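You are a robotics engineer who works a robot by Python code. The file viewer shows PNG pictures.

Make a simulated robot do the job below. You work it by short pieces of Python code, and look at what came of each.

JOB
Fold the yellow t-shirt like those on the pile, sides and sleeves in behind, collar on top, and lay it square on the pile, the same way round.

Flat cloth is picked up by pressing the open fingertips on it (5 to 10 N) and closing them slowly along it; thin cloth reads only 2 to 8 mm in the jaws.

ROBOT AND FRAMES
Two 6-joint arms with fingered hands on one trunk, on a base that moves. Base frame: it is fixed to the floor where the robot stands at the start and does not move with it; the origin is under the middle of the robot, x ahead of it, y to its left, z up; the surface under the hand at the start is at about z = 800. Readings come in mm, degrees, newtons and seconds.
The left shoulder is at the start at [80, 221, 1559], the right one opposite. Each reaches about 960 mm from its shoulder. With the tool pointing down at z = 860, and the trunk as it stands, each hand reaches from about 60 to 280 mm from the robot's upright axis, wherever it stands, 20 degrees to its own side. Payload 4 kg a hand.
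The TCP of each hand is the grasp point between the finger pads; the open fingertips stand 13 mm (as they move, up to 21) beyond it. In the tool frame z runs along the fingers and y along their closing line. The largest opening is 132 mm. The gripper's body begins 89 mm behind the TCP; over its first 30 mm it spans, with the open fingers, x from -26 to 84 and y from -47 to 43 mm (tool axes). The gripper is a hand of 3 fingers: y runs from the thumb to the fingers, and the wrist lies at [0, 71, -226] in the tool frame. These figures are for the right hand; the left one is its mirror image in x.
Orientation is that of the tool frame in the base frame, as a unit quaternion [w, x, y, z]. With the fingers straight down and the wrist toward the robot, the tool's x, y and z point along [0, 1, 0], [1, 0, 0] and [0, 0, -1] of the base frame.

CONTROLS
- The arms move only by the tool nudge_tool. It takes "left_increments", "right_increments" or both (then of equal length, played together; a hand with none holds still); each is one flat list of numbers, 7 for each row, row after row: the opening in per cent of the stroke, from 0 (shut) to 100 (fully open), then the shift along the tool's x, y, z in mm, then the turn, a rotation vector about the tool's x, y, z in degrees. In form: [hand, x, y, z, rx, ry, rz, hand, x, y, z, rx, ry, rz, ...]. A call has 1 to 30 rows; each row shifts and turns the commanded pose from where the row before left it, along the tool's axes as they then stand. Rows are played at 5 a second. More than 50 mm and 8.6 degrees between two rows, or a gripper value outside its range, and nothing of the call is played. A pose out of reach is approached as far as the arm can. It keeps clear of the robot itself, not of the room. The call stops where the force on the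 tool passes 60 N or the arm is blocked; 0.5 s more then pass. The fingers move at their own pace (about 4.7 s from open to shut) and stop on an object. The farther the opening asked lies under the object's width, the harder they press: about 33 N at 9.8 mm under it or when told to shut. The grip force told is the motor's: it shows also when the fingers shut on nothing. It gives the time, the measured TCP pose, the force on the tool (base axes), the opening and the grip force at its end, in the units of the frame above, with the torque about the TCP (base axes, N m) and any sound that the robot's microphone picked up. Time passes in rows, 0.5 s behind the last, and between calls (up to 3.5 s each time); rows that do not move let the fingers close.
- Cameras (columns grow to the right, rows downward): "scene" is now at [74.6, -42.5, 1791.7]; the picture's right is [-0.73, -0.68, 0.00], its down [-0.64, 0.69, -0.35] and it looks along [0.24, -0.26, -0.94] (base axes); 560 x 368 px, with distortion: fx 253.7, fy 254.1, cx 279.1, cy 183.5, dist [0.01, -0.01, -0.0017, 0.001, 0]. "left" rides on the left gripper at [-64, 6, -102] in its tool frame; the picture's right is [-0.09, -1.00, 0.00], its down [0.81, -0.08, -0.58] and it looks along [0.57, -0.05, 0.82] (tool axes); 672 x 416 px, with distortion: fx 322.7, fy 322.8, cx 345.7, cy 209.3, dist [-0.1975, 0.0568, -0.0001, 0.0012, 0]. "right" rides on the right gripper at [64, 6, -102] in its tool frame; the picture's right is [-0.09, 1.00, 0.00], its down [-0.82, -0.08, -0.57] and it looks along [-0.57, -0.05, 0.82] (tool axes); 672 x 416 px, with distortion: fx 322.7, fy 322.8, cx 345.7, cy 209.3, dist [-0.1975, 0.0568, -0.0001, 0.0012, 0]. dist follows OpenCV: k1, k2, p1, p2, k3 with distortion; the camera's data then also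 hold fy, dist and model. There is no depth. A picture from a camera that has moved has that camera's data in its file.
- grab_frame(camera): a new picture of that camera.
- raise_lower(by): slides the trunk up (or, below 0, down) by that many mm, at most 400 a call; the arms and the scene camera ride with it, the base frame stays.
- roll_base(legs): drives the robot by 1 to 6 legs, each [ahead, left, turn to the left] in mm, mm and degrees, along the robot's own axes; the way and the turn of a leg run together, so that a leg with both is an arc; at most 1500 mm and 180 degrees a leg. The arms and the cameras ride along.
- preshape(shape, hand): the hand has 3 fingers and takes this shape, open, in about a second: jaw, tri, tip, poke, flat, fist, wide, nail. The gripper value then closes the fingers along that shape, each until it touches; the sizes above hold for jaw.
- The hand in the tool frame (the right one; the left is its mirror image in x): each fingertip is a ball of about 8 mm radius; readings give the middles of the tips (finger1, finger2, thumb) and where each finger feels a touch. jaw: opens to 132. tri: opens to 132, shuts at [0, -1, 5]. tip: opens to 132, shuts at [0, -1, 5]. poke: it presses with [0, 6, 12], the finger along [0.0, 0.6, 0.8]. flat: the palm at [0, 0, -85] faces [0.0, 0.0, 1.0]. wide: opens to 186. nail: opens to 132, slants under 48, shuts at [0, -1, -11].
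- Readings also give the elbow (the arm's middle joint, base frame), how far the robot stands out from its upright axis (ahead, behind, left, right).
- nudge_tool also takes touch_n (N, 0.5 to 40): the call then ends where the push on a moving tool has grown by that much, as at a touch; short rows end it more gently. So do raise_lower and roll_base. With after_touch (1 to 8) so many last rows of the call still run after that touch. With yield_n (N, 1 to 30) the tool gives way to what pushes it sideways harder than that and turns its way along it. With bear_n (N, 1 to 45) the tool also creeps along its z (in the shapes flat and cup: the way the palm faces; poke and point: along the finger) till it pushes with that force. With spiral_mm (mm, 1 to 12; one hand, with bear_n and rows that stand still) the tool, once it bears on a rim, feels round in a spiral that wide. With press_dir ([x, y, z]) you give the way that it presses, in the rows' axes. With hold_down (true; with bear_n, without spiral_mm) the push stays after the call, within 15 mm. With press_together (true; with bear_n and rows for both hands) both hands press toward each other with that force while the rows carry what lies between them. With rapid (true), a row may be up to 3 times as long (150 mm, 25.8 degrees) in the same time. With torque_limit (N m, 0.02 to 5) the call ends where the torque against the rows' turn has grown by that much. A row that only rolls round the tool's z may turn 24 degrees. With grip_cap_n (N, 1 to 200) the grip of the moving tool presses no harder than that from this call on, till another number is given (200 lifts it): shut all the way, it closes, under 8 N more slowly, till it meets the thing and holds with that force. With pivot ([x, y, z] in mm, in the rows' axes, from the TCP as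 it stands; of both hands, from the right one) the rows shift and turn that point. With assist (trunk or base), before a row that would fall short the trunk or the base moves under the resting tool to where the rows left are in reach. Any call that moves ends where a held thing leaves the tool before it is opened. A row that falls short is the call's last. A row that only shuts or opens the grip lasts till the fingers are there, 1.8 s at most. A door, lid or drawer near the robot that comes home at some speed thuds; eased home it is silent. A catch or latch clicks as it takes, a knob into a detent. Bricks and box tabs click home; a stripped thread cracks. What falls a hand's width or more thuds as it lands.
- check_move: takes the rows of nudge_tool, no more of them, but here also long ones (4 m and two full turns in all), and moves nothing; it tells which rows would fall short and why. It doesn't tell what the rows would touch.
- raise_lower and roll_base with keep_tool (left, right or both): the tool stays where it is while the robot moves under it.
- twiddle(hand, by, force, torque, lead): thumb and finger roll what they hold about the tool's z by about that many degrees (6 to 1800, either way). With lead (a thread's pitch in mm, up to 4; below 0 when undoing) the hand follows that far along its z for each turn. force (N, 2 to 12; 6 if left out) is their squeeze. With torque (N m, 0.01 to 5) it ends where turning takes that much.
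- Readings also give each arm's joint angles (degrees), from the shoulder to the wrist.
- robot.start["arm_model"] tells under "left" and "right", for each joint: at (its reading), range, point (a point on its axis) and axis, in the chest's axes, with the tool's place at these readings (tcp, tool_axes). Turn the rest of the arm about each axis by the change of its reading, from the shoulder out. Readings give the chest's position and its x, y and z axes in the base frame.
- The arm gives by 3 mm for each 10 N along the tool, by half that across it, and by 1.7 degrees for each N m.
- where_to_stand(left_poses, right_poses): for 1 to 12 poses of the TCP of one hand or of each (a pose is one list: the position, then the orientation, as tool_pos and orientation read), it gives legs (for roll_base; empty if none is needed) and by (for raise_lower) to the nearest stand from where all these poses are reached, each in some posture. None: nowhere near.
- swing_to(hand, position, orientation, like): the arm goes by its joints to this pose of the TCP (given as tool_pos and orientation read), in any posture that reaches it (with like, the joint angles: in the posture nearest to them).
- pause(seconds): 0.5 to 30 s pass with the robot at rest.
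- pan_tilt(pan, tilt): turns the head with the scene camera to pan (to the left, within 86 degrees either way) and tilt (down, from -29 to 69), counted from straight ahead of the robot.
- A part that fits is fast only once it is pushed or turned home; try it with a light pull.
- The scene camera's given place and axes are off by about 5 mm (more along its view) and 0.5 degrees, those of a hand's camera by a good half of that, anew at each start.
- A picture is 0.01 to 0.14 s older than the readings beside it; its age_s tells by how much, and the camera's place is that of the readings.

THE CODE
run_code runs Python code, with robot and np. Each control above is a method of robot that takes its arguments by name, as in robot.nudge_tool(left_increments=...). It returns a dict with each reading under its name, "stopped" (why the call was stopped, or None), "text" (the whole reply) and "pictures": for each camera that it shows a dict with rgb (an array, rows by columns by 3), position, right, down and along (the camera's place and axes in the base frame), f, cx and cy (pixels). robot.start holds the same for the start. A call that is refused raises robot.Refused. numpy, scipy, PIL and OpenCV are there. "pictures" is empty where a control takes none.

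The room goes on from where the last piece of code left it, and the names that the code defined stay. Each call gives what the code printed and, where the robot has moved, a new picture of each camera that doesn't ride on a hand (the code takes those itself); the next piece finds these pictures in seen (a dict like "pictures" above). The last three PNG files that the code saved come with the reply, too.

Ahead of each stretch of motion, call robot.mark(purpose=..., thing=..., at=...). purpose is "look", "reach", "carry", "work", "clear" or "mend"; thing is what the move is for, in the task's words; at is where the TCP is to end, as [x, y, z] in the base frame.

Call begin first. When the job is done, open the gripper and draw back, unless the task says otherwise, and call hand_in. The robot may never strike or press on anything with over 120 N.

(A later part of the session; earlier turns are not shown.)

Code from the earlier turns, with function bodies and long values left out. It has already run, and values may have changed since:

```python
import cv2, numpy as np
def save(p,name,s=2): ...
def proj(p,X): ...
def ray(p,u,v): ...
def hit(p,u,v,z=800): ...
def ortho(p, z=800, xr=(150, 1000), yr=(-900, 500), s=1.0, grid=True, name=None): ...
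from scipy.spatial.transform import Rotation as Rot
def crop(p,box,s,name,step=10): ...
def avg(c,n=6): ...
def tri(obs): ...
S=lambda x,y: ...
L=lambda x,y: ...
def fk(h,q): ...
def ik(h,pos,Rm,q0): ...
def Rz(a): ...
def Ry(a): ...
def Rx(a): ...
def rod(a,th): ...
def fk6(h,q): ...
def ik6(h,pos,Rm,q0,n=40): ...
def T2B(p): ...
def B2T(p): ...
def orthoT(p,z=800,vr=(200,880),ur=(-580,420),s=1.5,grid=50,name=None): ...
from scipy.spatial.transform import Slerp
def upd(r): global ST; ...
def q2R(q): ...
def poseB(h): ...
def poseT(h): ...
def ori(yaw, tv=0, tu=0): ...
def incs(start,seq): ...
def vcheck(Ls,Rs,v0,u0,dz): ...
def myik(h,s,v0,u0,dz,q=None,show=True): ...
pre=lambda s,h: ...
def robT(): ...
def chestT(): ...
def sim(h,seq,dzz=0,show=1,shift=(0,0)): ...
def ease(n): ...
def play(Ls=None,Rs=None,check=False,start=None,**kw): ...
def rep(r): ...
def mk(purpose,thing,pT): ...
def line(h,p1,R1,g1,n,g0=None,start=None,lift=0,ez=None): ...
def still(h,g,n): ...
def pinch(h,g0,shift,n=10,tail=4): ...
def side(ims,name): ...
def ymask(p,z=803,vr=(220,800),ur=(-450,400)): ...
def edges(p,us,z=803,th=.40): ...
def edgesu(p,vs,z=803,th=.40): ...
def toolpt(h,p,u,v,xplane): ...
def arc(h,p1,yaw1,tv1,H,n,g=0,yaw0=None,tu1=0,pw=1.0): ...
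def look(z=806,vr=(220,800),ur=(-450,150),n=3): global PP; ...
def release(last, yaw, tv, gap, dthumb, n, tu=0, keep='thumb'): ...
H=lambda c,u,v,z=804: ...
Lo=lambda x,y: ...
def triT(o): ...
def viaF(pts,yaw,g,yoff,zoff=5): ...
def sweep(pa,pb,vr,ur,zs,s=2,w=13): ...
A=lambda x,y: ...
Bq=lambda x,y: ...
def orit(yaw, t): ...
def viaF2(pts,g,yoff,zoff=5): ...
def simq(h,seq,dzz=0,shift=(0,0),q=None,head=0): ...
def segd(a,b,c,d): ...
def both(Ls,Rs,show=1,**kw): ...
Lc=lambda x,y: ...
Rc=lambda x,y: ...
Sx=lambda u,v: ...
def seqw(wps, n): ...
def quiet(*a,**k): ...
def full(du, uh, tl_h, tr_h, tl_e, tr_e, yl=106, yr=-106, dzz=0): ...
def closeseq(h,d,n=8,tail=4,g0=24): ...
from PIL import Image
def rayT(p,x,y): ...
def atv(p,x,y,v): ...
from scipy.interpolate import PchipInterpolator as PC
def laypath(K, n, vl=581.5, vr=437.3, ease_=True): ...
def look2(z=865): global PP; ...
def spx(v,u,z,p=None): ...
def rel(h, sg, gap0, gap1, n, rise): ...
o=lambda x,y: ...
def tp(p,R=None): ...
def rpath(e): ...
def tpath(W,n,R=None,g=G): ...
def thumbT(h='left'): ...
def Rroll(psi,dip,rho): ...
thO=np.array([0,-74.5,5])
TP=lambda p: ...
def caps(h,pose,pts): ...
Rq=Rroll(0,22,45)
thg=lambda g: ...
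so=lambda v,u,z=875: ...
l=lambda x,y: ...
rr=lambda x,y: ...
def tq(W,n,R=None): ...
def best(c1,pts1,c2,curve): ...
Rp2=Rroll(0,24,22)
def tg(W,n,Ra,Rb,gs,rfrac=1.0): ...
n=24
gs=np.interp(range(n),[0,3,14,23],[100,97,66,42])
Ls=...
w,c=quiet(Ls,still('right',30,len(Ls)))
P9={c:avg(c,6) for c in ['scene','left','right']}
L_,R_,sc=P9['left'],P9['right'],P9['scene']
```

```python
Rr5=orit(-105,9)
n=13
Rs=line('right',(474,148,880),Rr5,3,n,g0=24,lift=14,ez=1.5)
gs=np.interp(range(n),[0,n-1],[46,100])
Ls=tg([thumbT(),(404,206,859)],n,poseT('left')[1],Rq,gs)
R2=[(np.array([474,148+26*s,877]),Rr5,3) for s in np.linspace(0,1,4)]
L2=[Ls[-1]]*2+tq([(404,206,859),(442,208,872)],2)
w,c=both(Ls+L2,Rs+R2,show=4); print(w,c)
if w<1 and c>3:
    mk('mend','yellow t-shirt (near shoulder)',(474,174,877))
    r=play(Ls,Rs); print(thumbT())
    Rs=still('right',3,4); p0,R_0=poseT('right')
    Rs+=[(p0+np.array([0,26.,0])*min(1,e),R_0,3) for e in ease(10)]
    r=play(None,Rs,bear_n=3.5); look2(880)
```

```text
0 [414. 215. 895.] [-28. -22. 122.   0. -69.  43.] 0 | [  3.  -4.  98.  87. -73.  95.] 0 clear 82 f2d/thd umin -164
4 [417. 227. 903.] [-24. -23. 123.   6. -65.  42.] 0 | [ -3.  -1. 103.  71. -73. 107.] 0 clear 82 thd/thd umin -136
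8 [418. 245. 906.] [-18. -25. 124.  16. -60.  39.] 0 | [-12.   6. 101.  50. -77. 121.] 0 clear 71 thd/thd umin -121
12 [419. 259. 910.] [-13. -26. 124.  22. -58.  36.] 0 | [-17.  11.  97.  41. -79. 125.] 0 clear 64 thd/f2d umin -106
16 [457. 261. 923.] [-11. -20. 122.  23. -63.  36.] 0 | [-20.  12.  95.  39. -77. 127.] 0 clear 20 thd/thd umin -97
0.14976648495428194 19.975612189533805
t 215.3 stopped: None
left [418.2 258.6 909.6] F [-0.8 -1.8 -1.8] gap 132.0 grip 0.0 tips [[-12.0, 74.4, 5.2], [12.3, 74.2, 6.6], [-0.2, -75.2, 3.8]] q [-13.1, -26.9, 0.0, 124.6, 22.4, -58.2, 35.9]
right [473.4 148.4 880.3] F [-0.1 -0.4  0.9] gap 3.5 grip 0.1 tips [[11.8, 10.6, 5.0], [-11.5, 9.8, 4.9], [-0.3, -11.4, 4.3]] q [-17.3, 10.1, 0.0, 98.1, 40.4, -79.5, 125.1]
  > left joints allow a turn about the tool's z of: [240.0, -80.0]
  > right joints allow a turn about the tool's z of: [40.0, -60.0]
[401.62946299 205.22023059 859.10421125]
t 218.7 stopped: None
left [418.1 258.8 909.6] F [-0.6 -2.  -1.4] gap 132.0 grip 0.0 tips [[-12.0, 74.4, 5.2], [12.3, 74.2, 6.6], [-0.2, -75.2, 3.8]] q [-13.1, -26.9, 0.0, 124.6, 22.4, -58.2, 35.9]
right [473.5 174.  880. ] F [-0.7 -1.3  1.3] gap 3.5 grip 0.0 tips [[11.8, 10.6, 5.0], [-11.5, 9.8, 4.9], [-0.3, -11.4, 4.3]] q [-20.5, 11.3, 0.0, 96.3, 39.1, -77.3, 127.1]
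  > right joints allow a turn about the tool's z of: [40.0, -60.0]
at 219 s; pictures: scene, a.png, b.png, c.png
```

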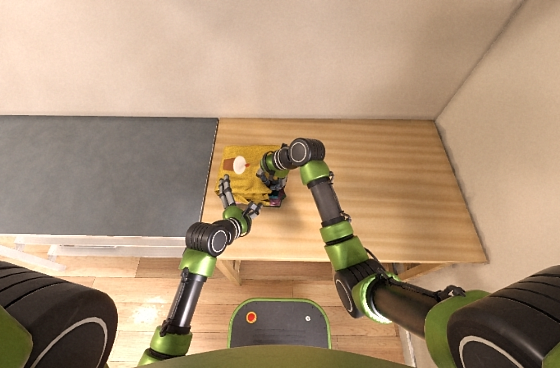

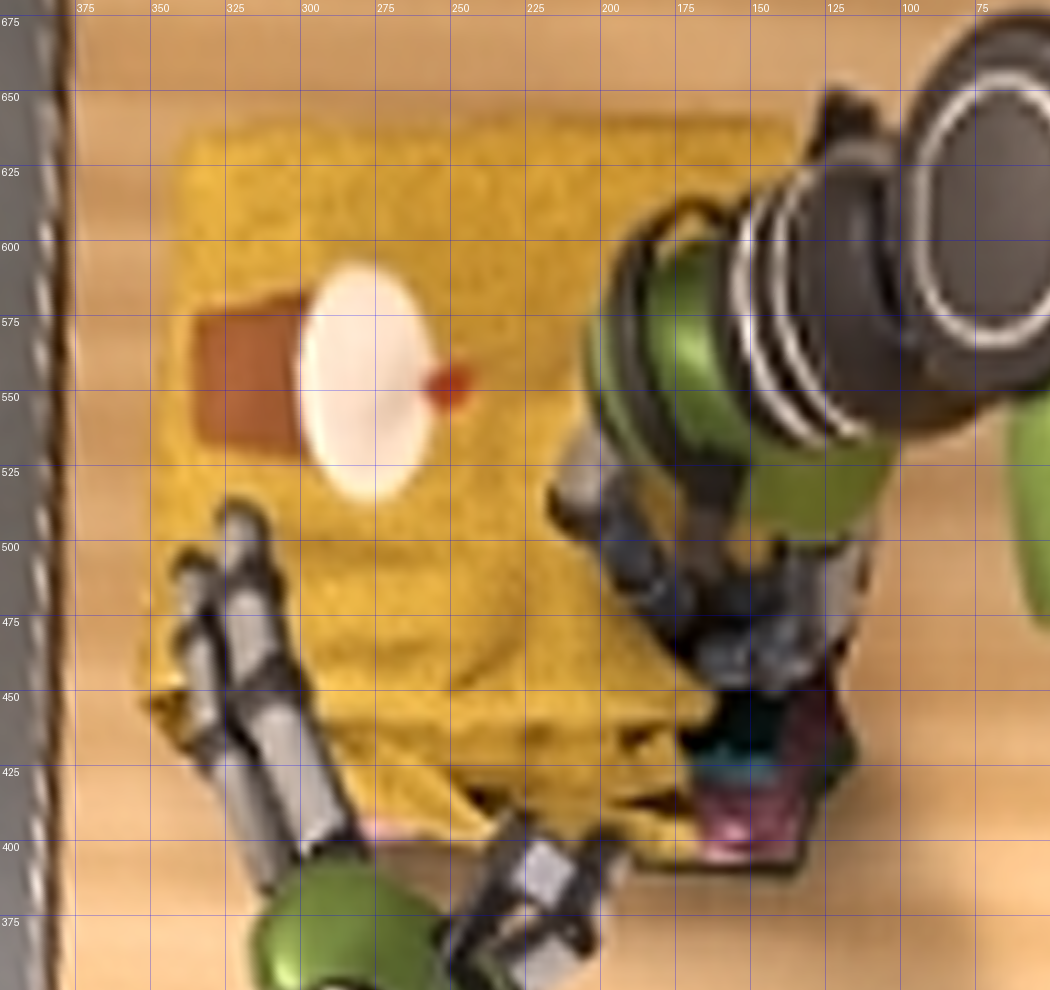

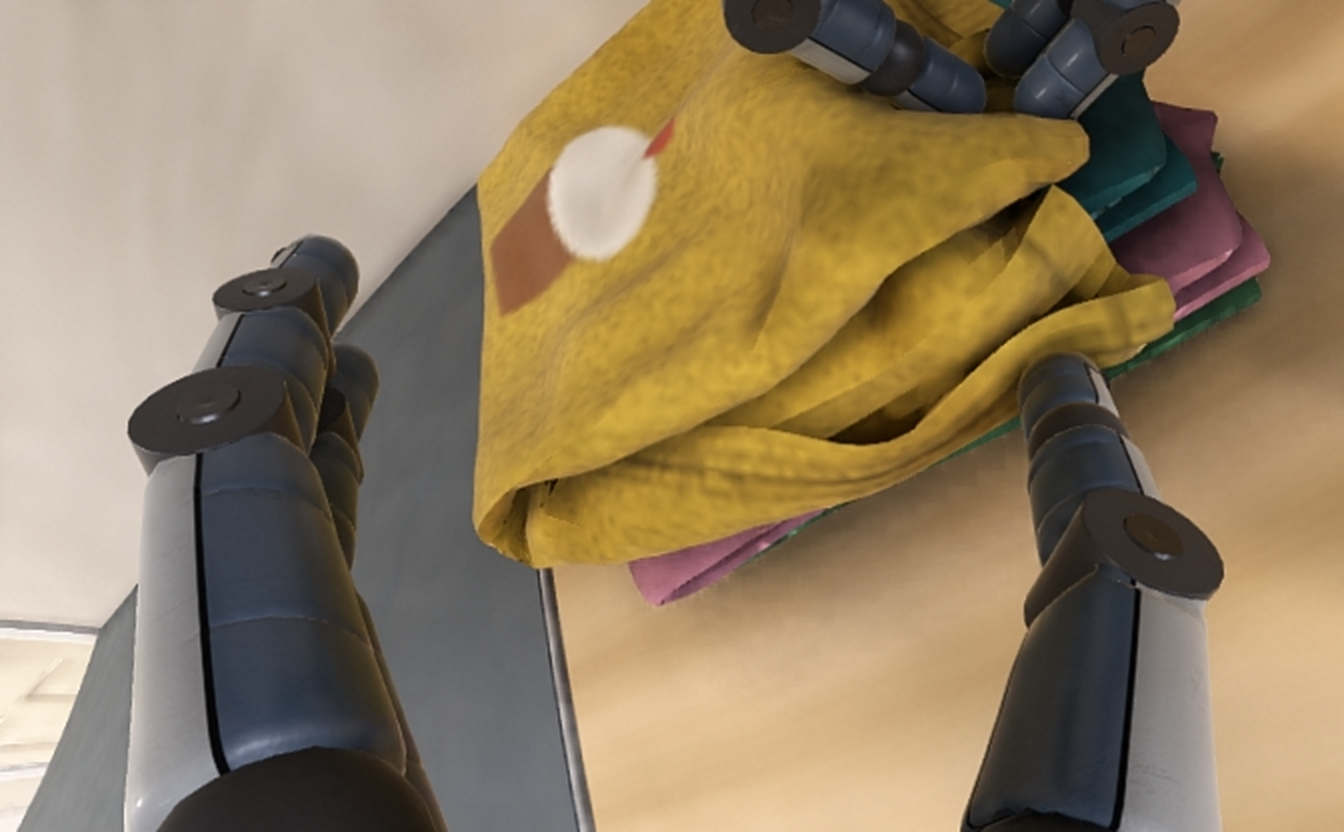

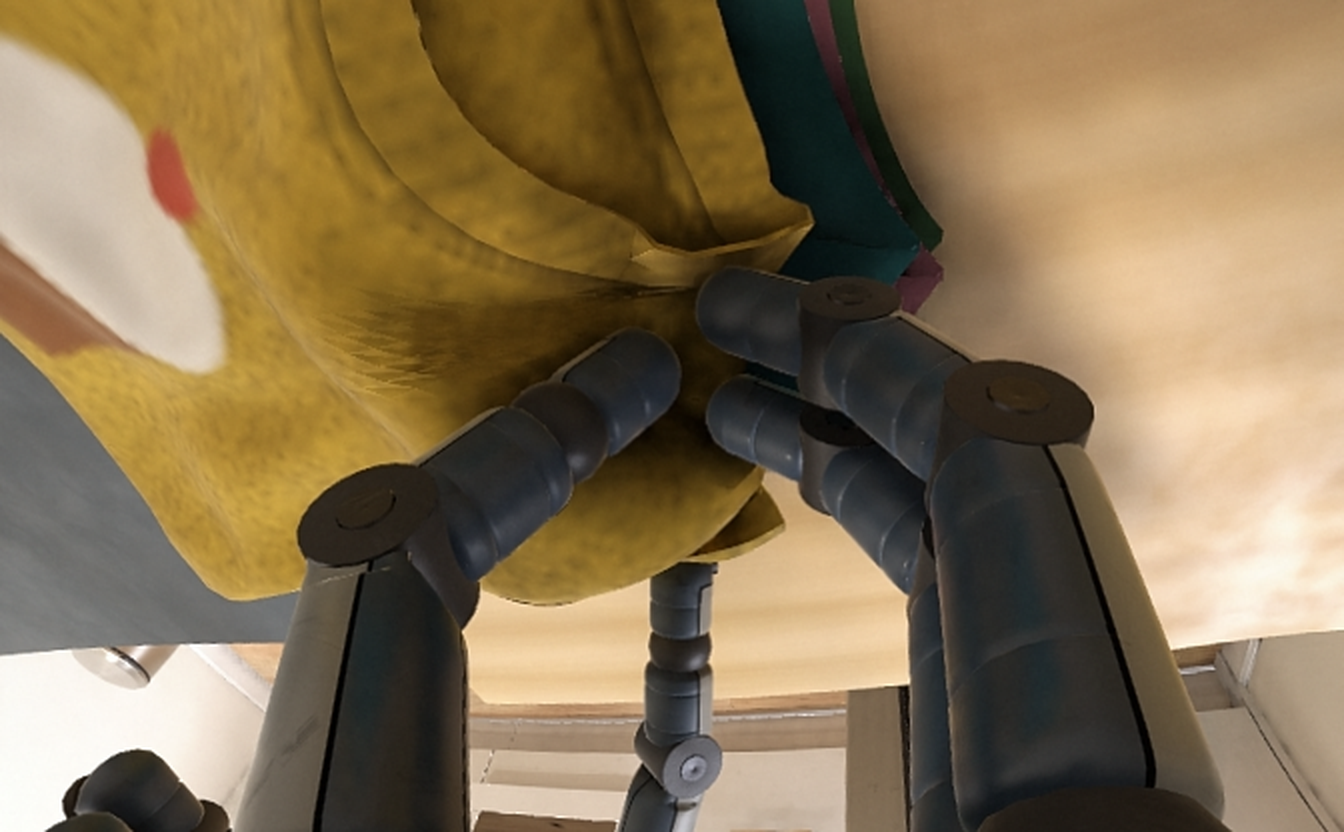

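```python
P10={c:avg(c,6) for c in ['scene','left','right']}; L_,R_,sc=P10['left'],P10['right'],P10['scene']
Image.fromarray(L_['rgb'][40:270,340:610]).resize((1350,1150),Image.LANCZOS).save('b.png')
print(B2T(L_['position']),B2T(R_['position']))
best(L_,[(1088,140),(1050,185),(970,230),(885,278),(830,335),(770,388),(700,425)],R_,[(762,470),(745,510),(700,555),(630,592),(555,605),(480,592),(400,590),(300,595),(235,600)])
print('hem corner',triT([l(1170,283),rr(783,528)]))
for nm,(x,y) in {'hump top a':(1056,187),'hump b':(1010,262),'hump c':(900,350),'hem under':(900,300),'seam a':(1040,320),'seam b':(915,428)}.items():
    print(nm,[H('left',x,y,z).round(0).tolist() for z in (865,875,885)])
```

```text
[341.6004213  218.01596769 993.8       ] [527.87894997 136.83955636 980.4       ]
(1088, 140) (array([443.8, 167. , 874. ]), array([2.5, 2.5])) [762. 470.]
(1050, 185) (array([434.7, 179.4, 878.6]), array([0., 0.])) [729. 526.]
(970, 230) (array([429.3, 199.5, 887.3]), array([0.4, 0.4])) [650. 581.]
(885, 278) (array([428.8, 219.3, 890.8]), array([0., 0.])) [570. 602.]
(830, 335) (array([427.8, 235.6, 887.2]), array([0.4, 0.4])) [519. 599.]
(770, 388) (array([427.3, 252.5, 883.1]), array([0.7, 0.7])) [479. 592.]
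(700, 425) (array([430.4, 272.7, 883.1]), array([0.2, 0.2])) [414. 590.]
hem corner (array([411.4, 171.8, 858.7]), array([2.5, 2.5]))
hump top a [[444.0, 174.0, 865.0], [436.0, 178.0, 875.0], [428.0, 181.0, 885.0]]
hump b [[434.0, 194.0, 865.0], [426.0, 196.0, 875.0], [419.0, 198.0, 885.0]]
hump c [[430.0, 226.0, 865.0], [423.0, 225.0, 875.0], [416.0, 225.0, 885.0]]
hem under [[442.0, 220.0, 865.0], [434.0, 219.0, 875.0], [427.0, 219.0, 885.0]]
seam a [[416.0, 197.0, 865.0], [411.0, 198.0, 875.0], [405.0, 200.0, 885.0]]
seam b [[410.0, 232.0, 865.0], [405.0, 231.0, 875.0], [400.0, 230.0, 885.0]]
at 219 s; pictures: b.png
```

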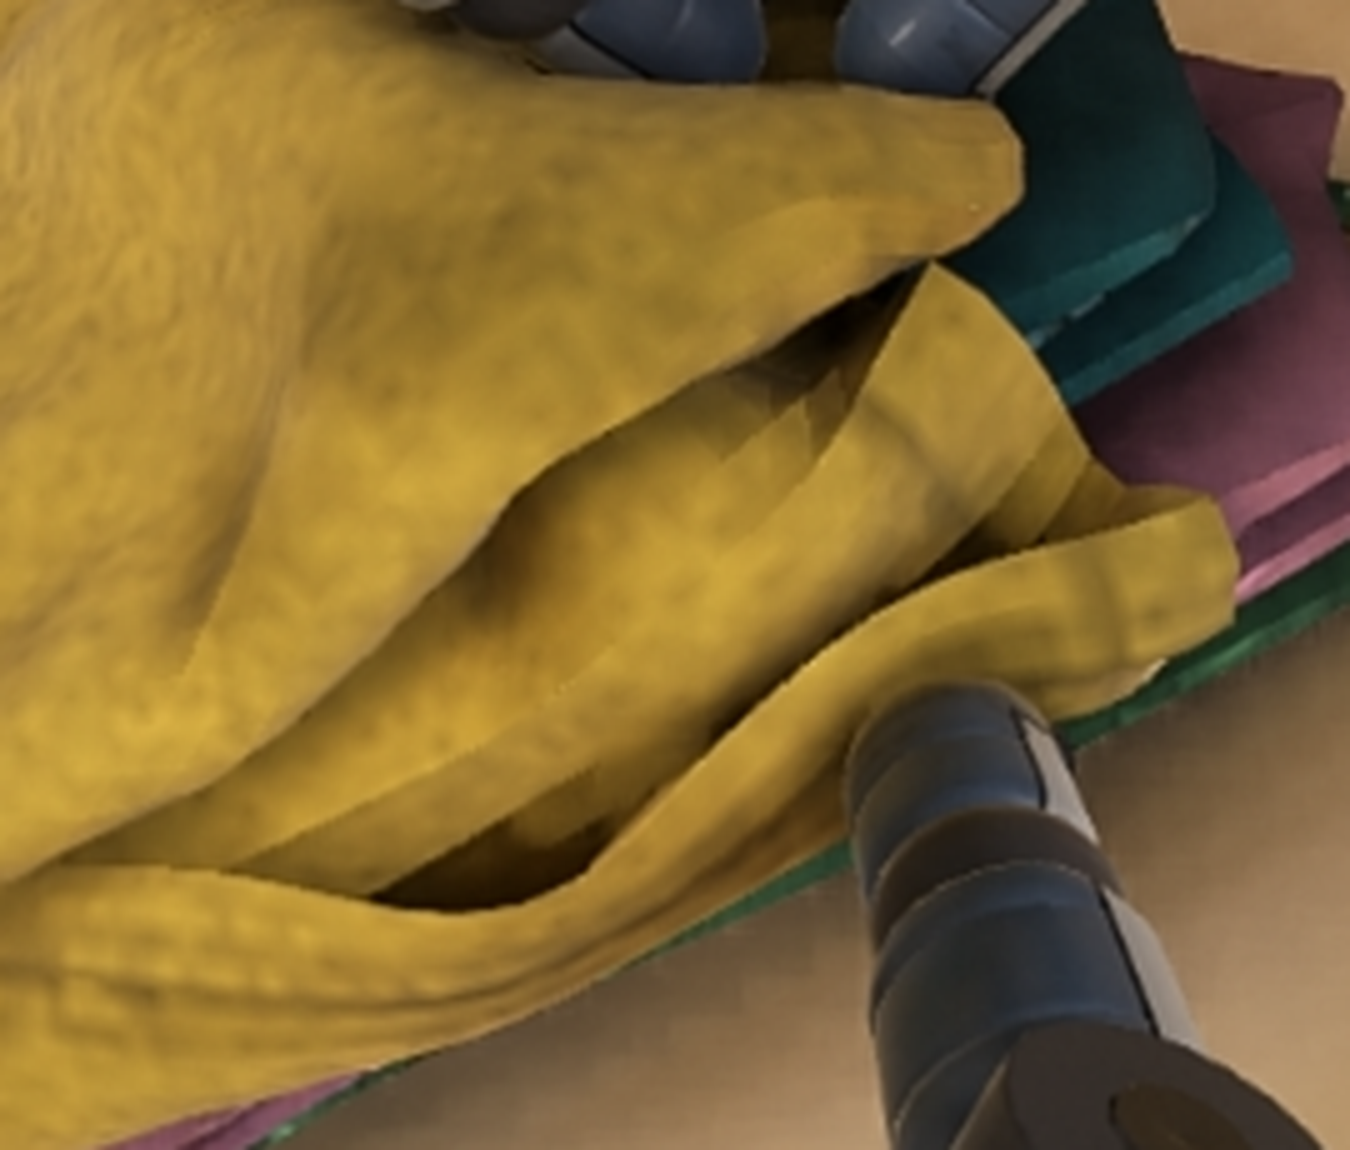

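```python
mk('mend','yellow t-shirt (near shoulder)',(471,189,879))
p0,R_0=poseT('right')
Rs=still('right',3,2)+[(p0+np.array([-2,15.,0])*min(1,e),R_0,3) for e in ease(7)]
print(quiet(still('left',100,len(Rs)),Rs))
r=play(None,Rs,bear_n=4.5); look2(885)
L_,R_,sc=PP['left'],PP['right'],PP['scene']
```

```text
(np.float64(0.04622482003765227), np.float64(39.03056028735577))
t 221.3 stopped: None
left [418.3 258.7 909.6] F [-0.6 -1.8 -1.3] gap 132.0 grip 0.1 tips [[-12.0, 74.4, 5.2], [12.3, 74.2, 6.6], [-0.2, -75.2, 3.8]] q [-13.1, -26.9, 0.0, 124.6, 22.4, -58.2, 35.9]
right [471.8 189.  878.7] F [ 0.3 -2.3  2.9] gap 2.0 grip 0.9 tips [[11.5, 7.6, 5.0], [-12.4, 8.1, 4.4], [-0.1, -8.8, 4.2]] q [-22.4, 11.9, 0.0, 95.4, 38.2, -75.9, 128.4]
  > right joints allow a turn about the tool's z of: [30.0, -70.0]
at 221 s; pictures: scene, a.png, b.png, c.png
```

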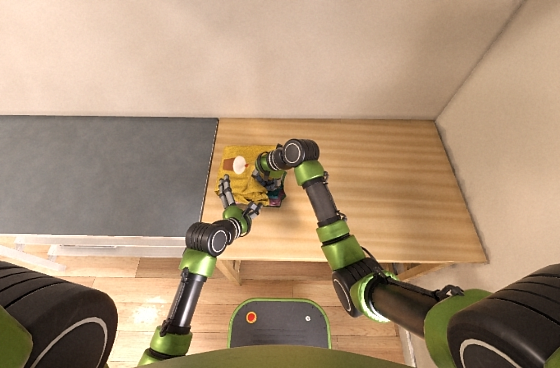

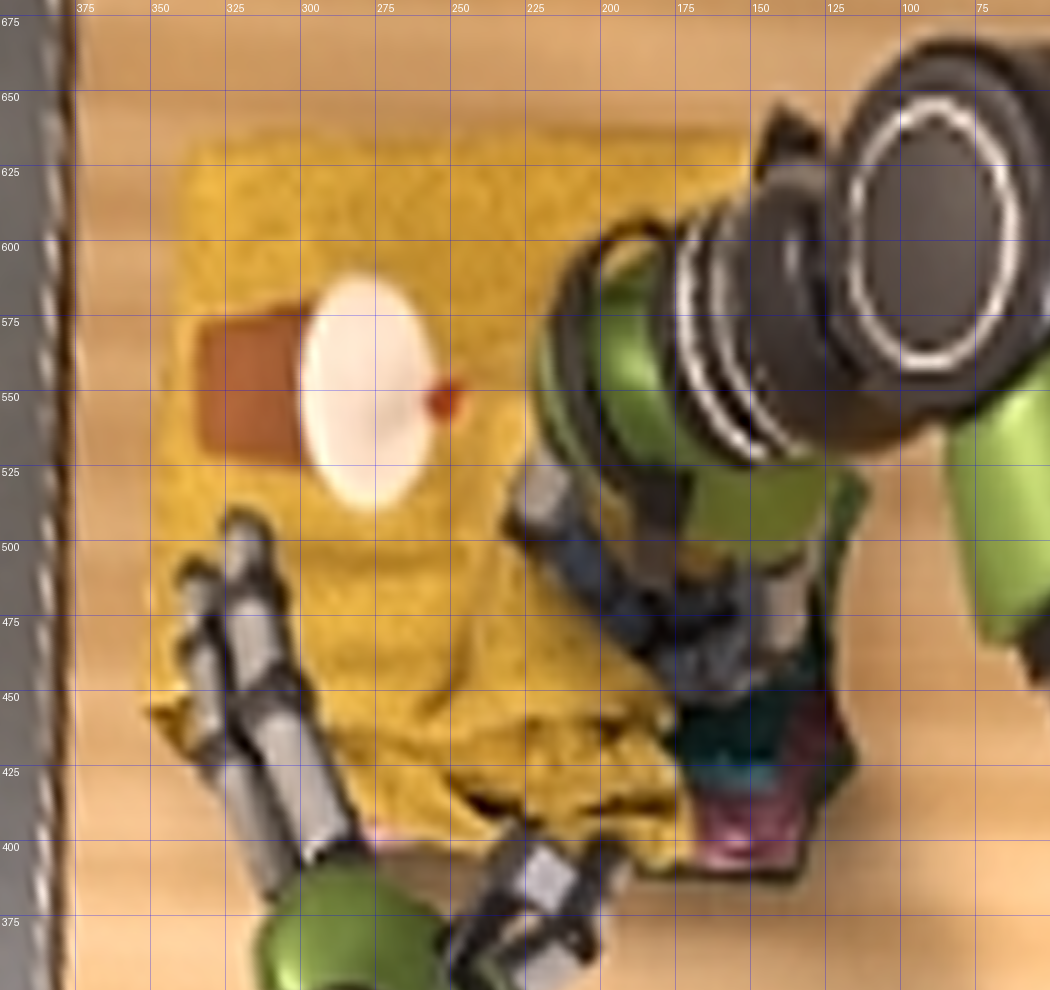

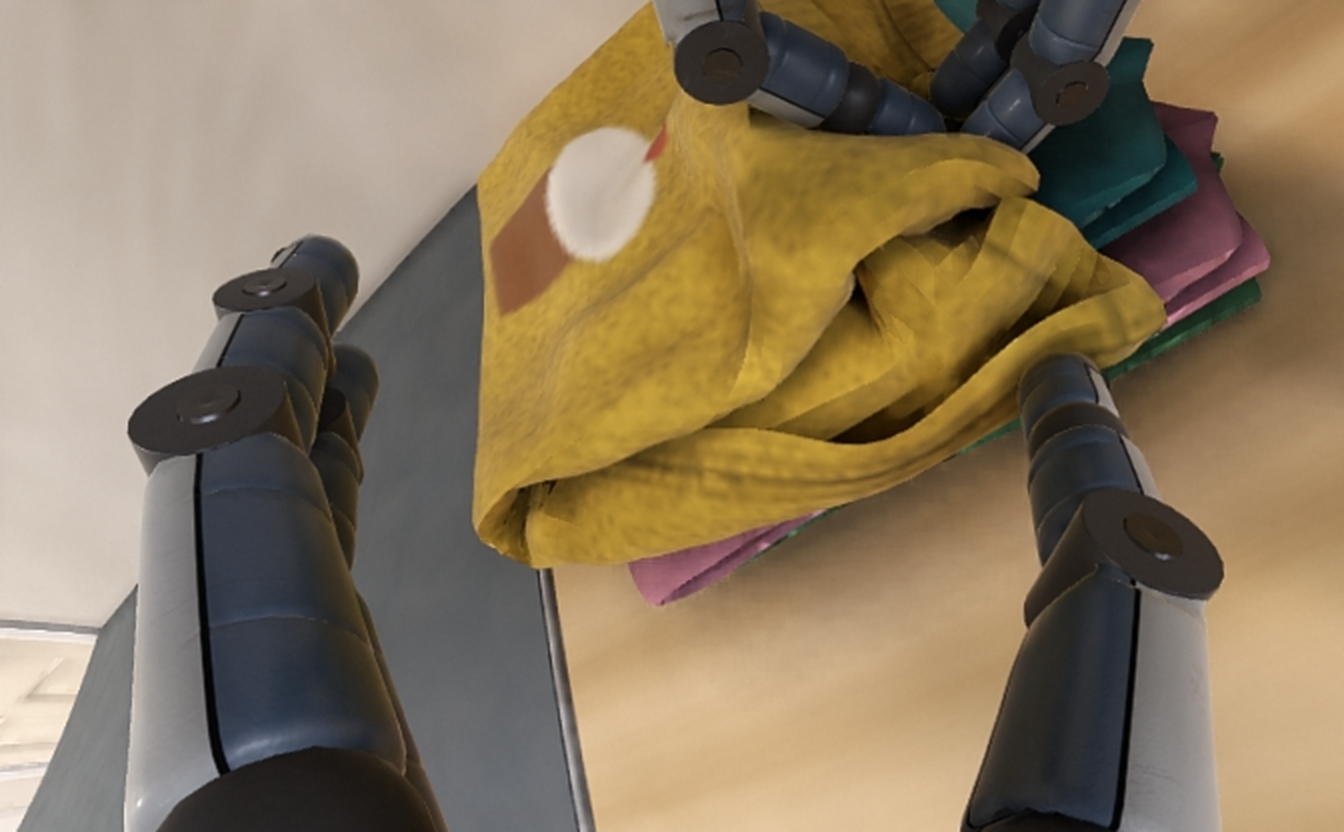

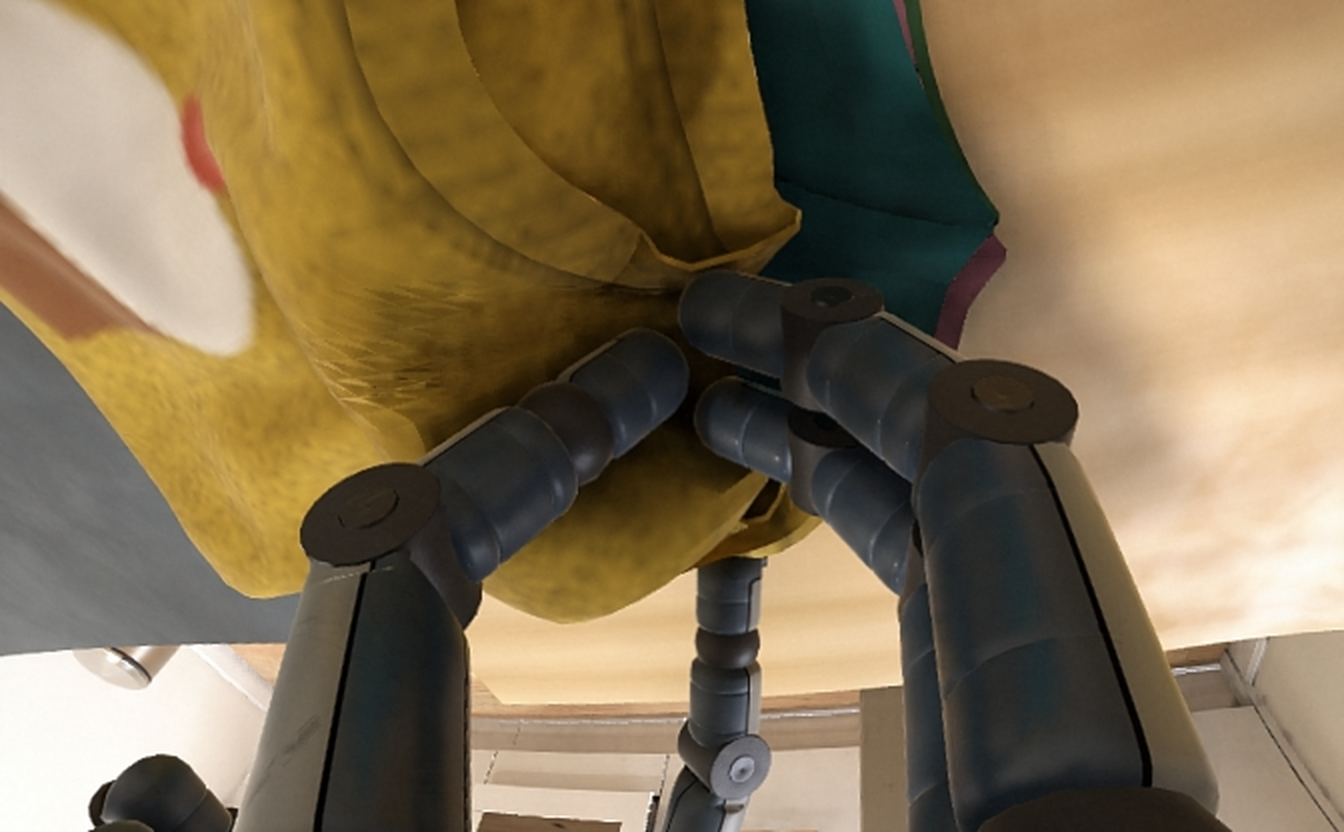

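```python
p0,R_0=poseT('right'); n=14
W=np.array([p0,p0+[8,-13,-0.6],p0+[28,-19,-0.8]]); s=np.r_[0,np.cumsum(np.linalg.norm(np.diff(W,axis=0),axis=1))]; f=PC(s/s[-1],W)
Rs=[(f(min(1,e)),R_0,3) for e in ease(11)]; Rs+=[Rs[-1]]*3
t0=thumbT(); off=(poseT('left')[0]+Rq@thO)-t0; print(off)
Ls=tq([t0+off,np.array((405,204,856))+off,np.array((411,203,857))+off,np.array((418,202,864))+off],n)
w,c=quiet(Ls,Rs); print(w,c)
if w<1 and c>3:
    mk('mend','yellow t-shirt (hem corner)',Ls[-1][0])
    r=play(Ls,Rs); print(thumbT()); look2(880)
    L_,R_,sc=PP['left'],PP['right'],PP['scene']
```

```text
[ 1.45355707  0.6659874  -0.22078455]
0.05122935551562553 39.57642004954818
t 224.4 stopped: None
left [434.2 255.9 914.8] F [-0.8 -0.8 -1.3] gap 132.0 grip 0.1 tips [[-12.0, 74.4, 5.2], [12.3, 74.2, 6.6], [-0.2, -75.2, 3.8]] q [-12.9, -24.2, 0.0, 123.7, 22.1, -60.0, 36.6]
right [498.9 171.  877.7] F [-2.5  0.3  4.1] gap 1.8 grip 0.7 tips [[12.3, 5.2, 3.6], [-11.8, 6.9, 4.1], [-0.1, -8.8, 4.2]] q [-19.0, 14.8, 0.0, 91.3, 40.1, -76.9, 124.9]
  > left joints allow a turn about the tool's z of: [240.0, -80.0]
  > right joints allow a turn about the tool's z of: [40.0, -60.0]
[417.58982247 202.62520608 864.21612076]
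at 225 s; pictures: scene, a.png, b.png, c.png
```

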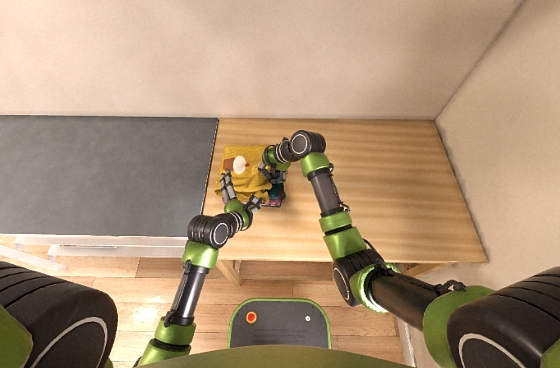

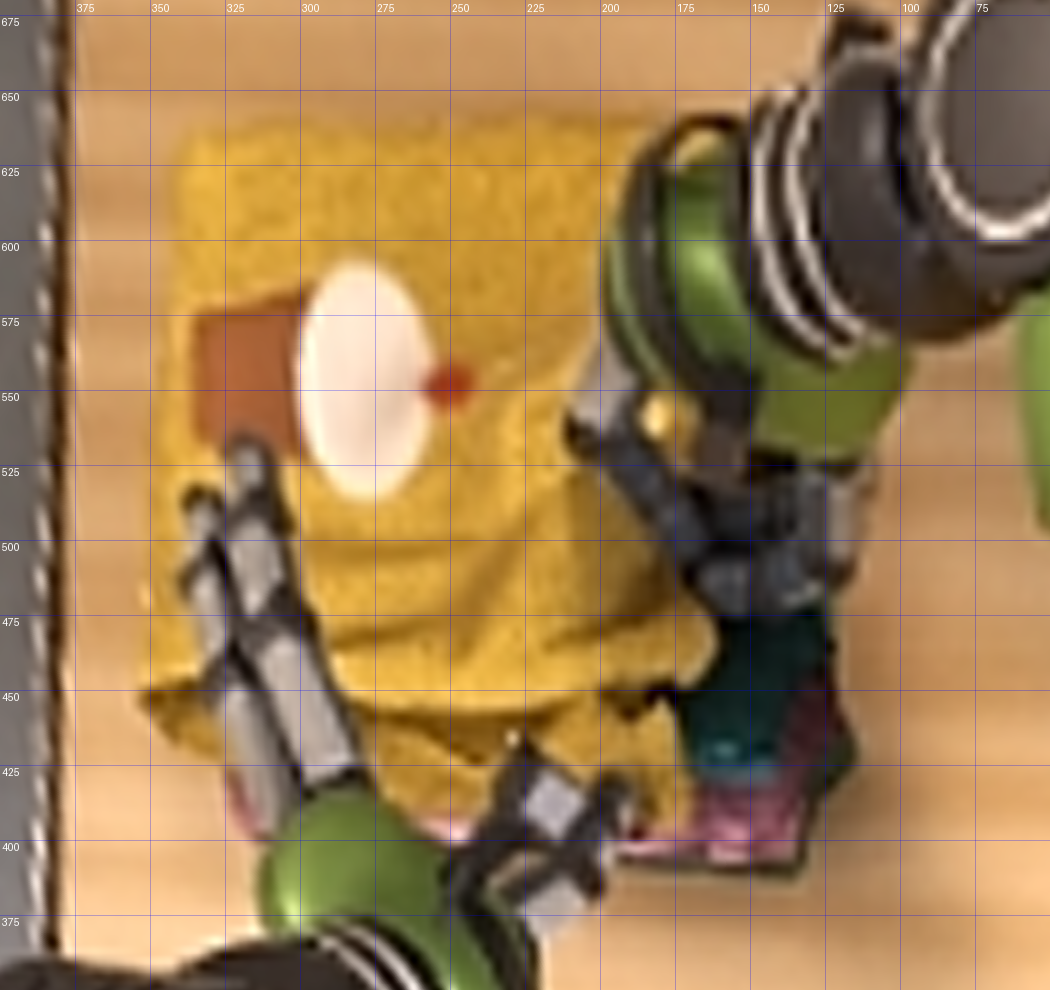

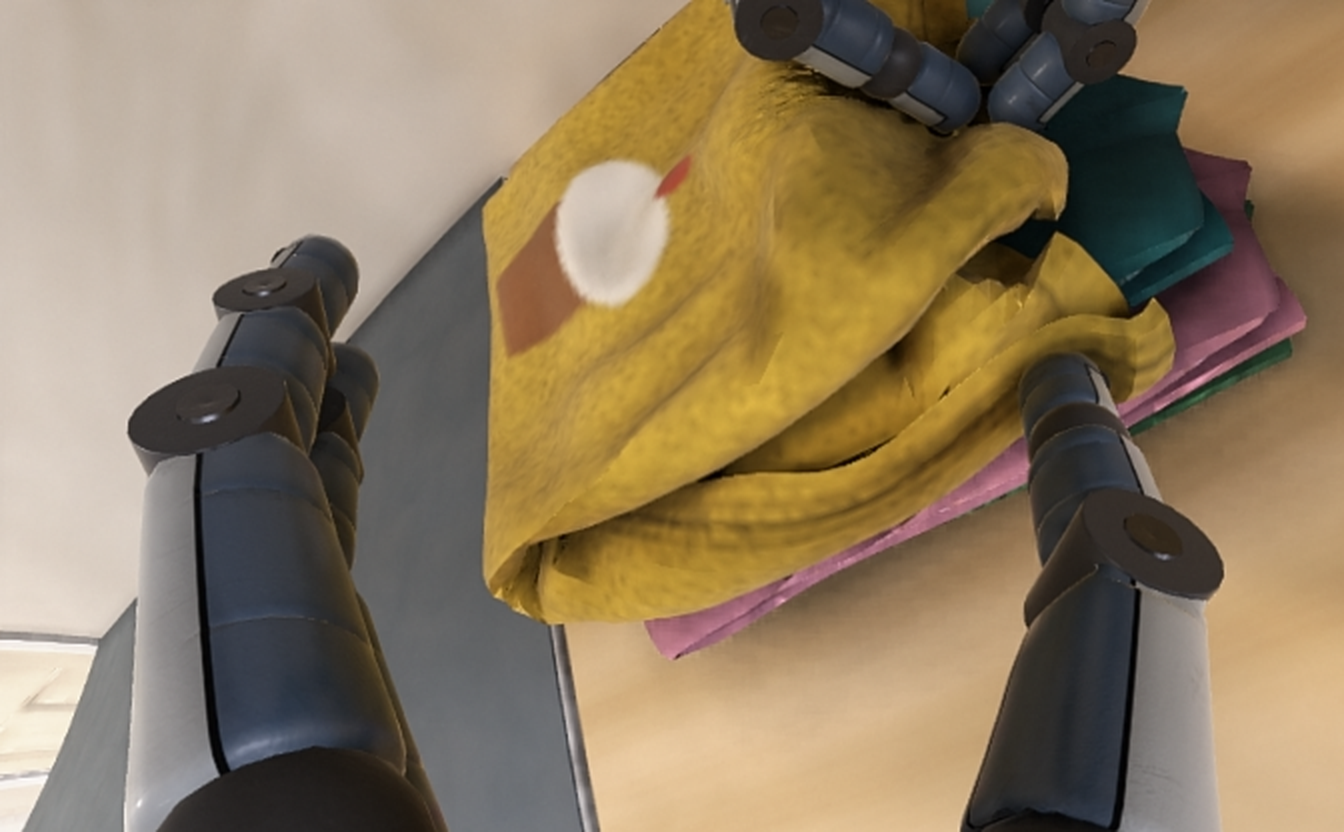

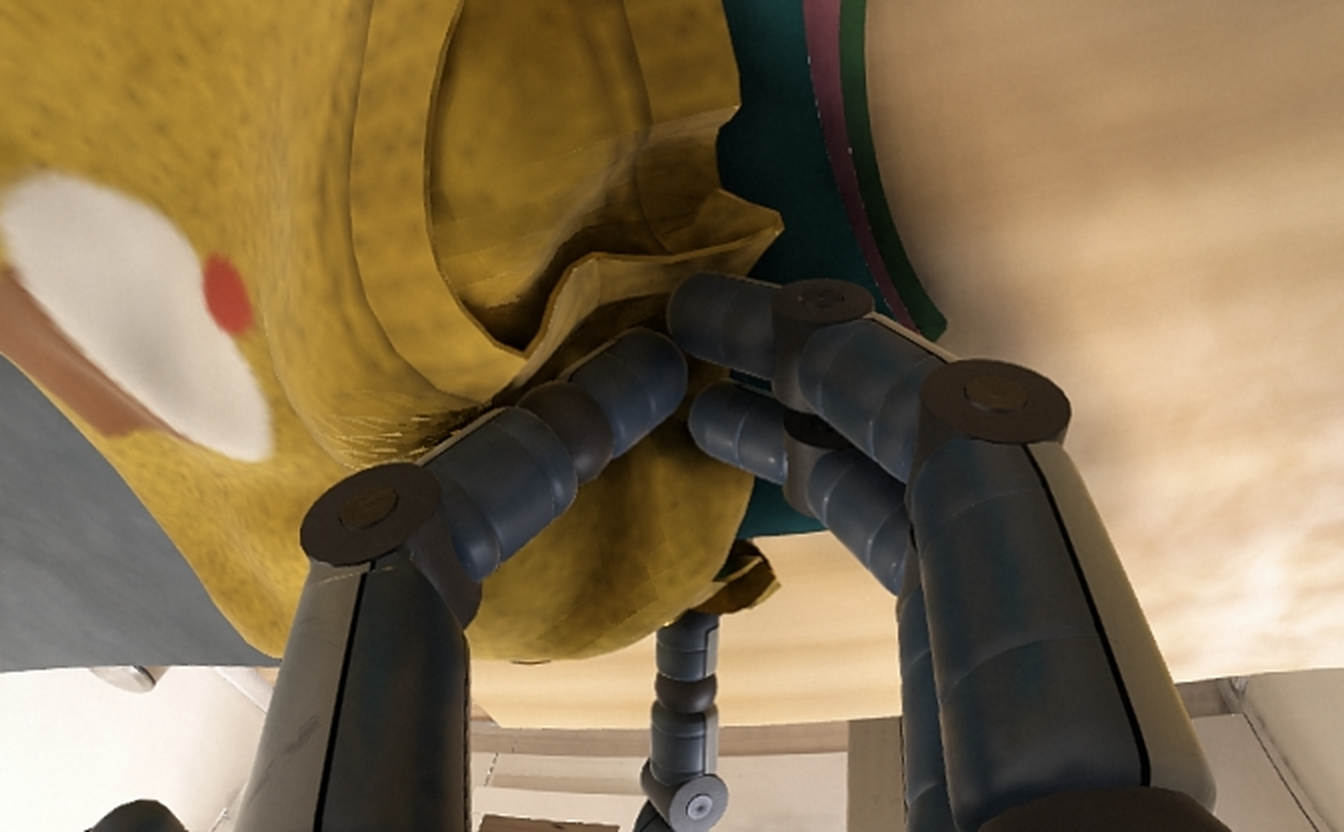

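```python
P11={c:avg(c,6) for c in ['scene','left','right']}; L_,R_,sc=P11['left'],P11['right'],P11['scene']
Image.fromarray(L_['rgb'][50:280,340:610]).resize((1350,1150),Image.LANCZOS).save('b.png')
Image.fromarray(R_['rgb'][220:340,220:430]).resize((1260,720),Image.LANCZOS).save('c.png')
print(B2T(L_['position']),B2T(R_['position']))
best(L_,[(1066,165),(1058,215),(1000,236),(950,280),(890,350),(820,405),(750,453),(700,478)],R_,[(752,480),(745,520),(725,570),(690,610),(640,643),(580,658),(480,657),(400,660),(280,660)])
print('hem corner',triT([l(1155,298),rr(778,585)]))
for nm,(x,y) in {'hem edge':(1060,232),'seam a':(1080,316),'seam b':(1010,345),'seam c':(930,410),'seam d':(850,462),'seam e':(740,474)}.items():
    print(nm,[H('left',x,y,z).round(0).tolist() for z in (865,875,885)])
```

```text
[357.68689734 215.20967327 999.        ] [553.48063958 133.70052959 977.9       ]
(1066, 165) (array([465.5, 167.7, 869.5]), array([2.3, 2.3])) [752. 480.]
(1058, 215) (array([455.3, 174.8, 867.3]), array([0., 0.])) [746. 513.]
(1000, 236) (array([444.1, 192.6, 887.7]), array([0.3, 0.3])) [677. 618.]
(950, 280) (array([439.4, 205.6, 890.4]), array([0.5, 0.5])) [636. 644.]
(890, 350) (array([434.1, 223.7, 889.7]), array([0.3, 0.3])) [578. 658.]
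(820, 405) (array([433.2, 242. , 888. ]), array([0.2, 0.2])) [524. 657.]
(750, 453) (array([433. , 260.9, 887.2]), array([0.2, 0.2])) [472. 657.]
(700, 478) (array([433.5, 273.5, 887.9]), array([0.5, 0.5])) [439. 659.]
hem corner (array([425.5, 173.3, 865.3]), array([1.9, 1.9]))
hem edge [[453.0, 177.0, 865.0], [446.0, 180.0, 875.0], [438.0, 182.0, 885.0]]
seam a [[431.0, 186.0, 865.0], [426.0, 188.0, 875.0], [420.0, 190.0, 885.0]]
seam b [[434.0, 202.0, 865.0], [429.0, 203.0, 875.0], [423.0, 204.0, 885.0]]
seam c [[431.0, 224.0, 865.0], [426.0, 224.0, 875.0], [420.0, 223.0, 885.0]]
seam d [[430.0, 247.0, 865.0], [425.0, 244.0, 875.0], [420.0, 242.0, 885.0]]
seam e [[444.0, 274.0, 865.0], [438.0, 270.0, 875.0], [431.0, 266.0, 885.0]]
at 225 s; pictures: b.png, c.png
```

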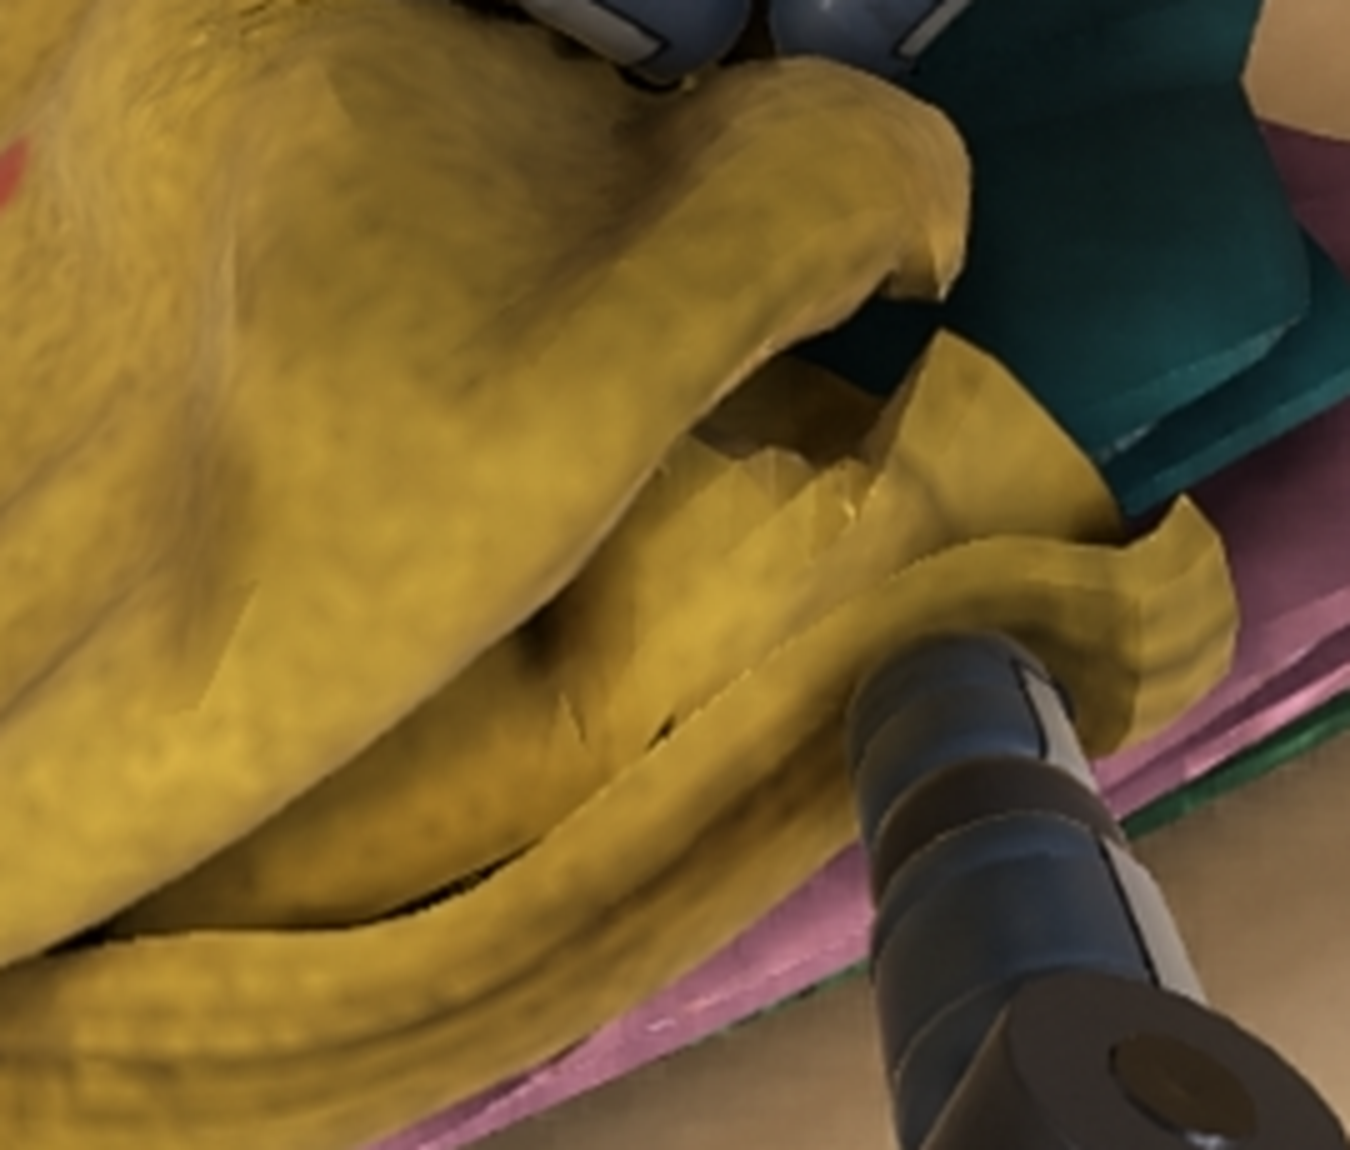

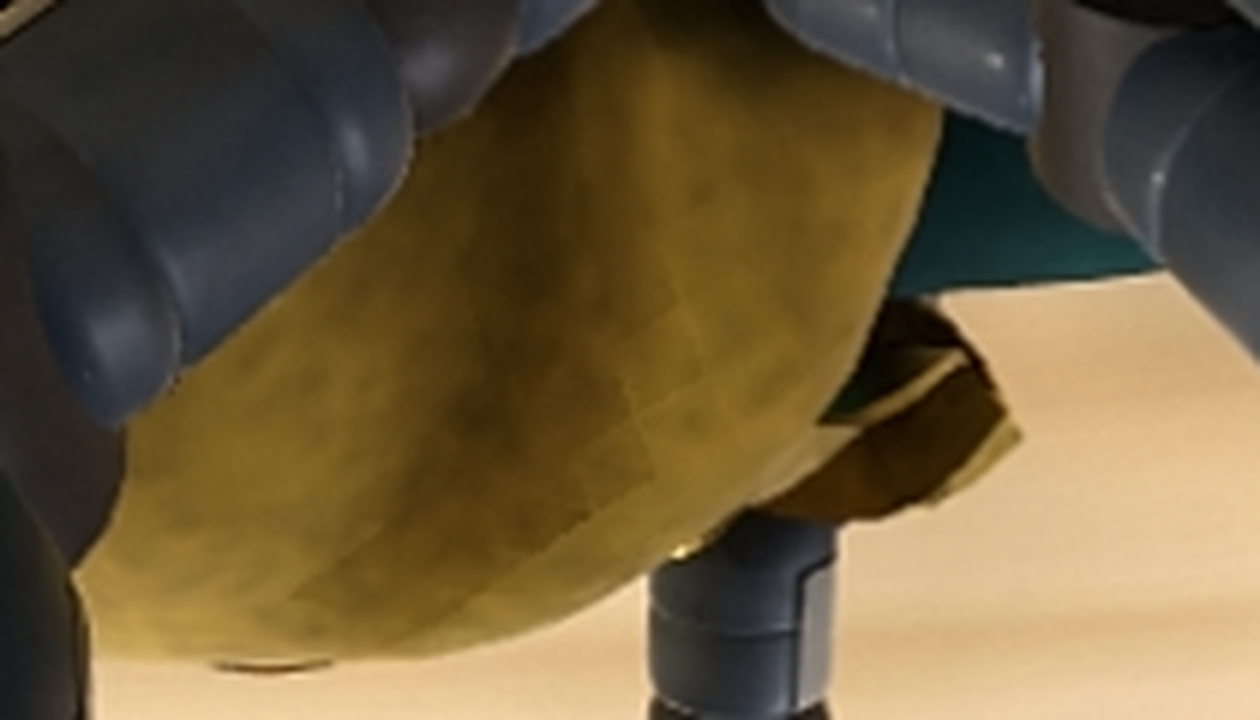

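```python
t0=thumbT(); off=(poseT('left')[0]+Rq@thO)-t0
Ls=tq([t0+off,np.array((423,204,870))+off,np.array((432,206,874))+off,np.array((443,208,874))+off],10)
w,c=quiet(Ls,still('right',3,len(Ls))); print(w,c)
if w<1 and c>3:
    mk('mend','yellow t-shirt (hem corner)',Ls[-1][0])
    r=play(Ls,None); print(thumbT()); look2(880)
    L_,R_,sc=PP['left'],PP['right'],PP['scene']
```

```text
0.054602719295480044 37.47852297487889
t 226.9 stopped: None
left [459.5 260.7 925.8] F [-2.8 -0.8  2.2] gap 131.2 grip 0.1 tips [[-12.0, 74.4, 5.2], [12.3, 74.2, 6.6], [-0.2, -75.2, 3.8]] q [-10.5, -20.2, 0.0, 122.7, 23.3, -63.3, 35.6]
right [499.1 170.9 877.6] F [-2.1  0.5  4.3] gap 1.8 grip 1.3 tips [[12.3, 5.2, 3.6], [-11.8, 6.9, 4.1], [-0.1, -8.8, 4.2]] q [-19.0, 14.8, 0.0, 91.2, 40.1, -76.8, 124.9]
  > left joints allow a turn about the tool's z of: [240.0, -80.0]
[443.29390391 207.03258926 875.56730506]
at 227 s; pictures: scene, a.png, b.png, c.png
```

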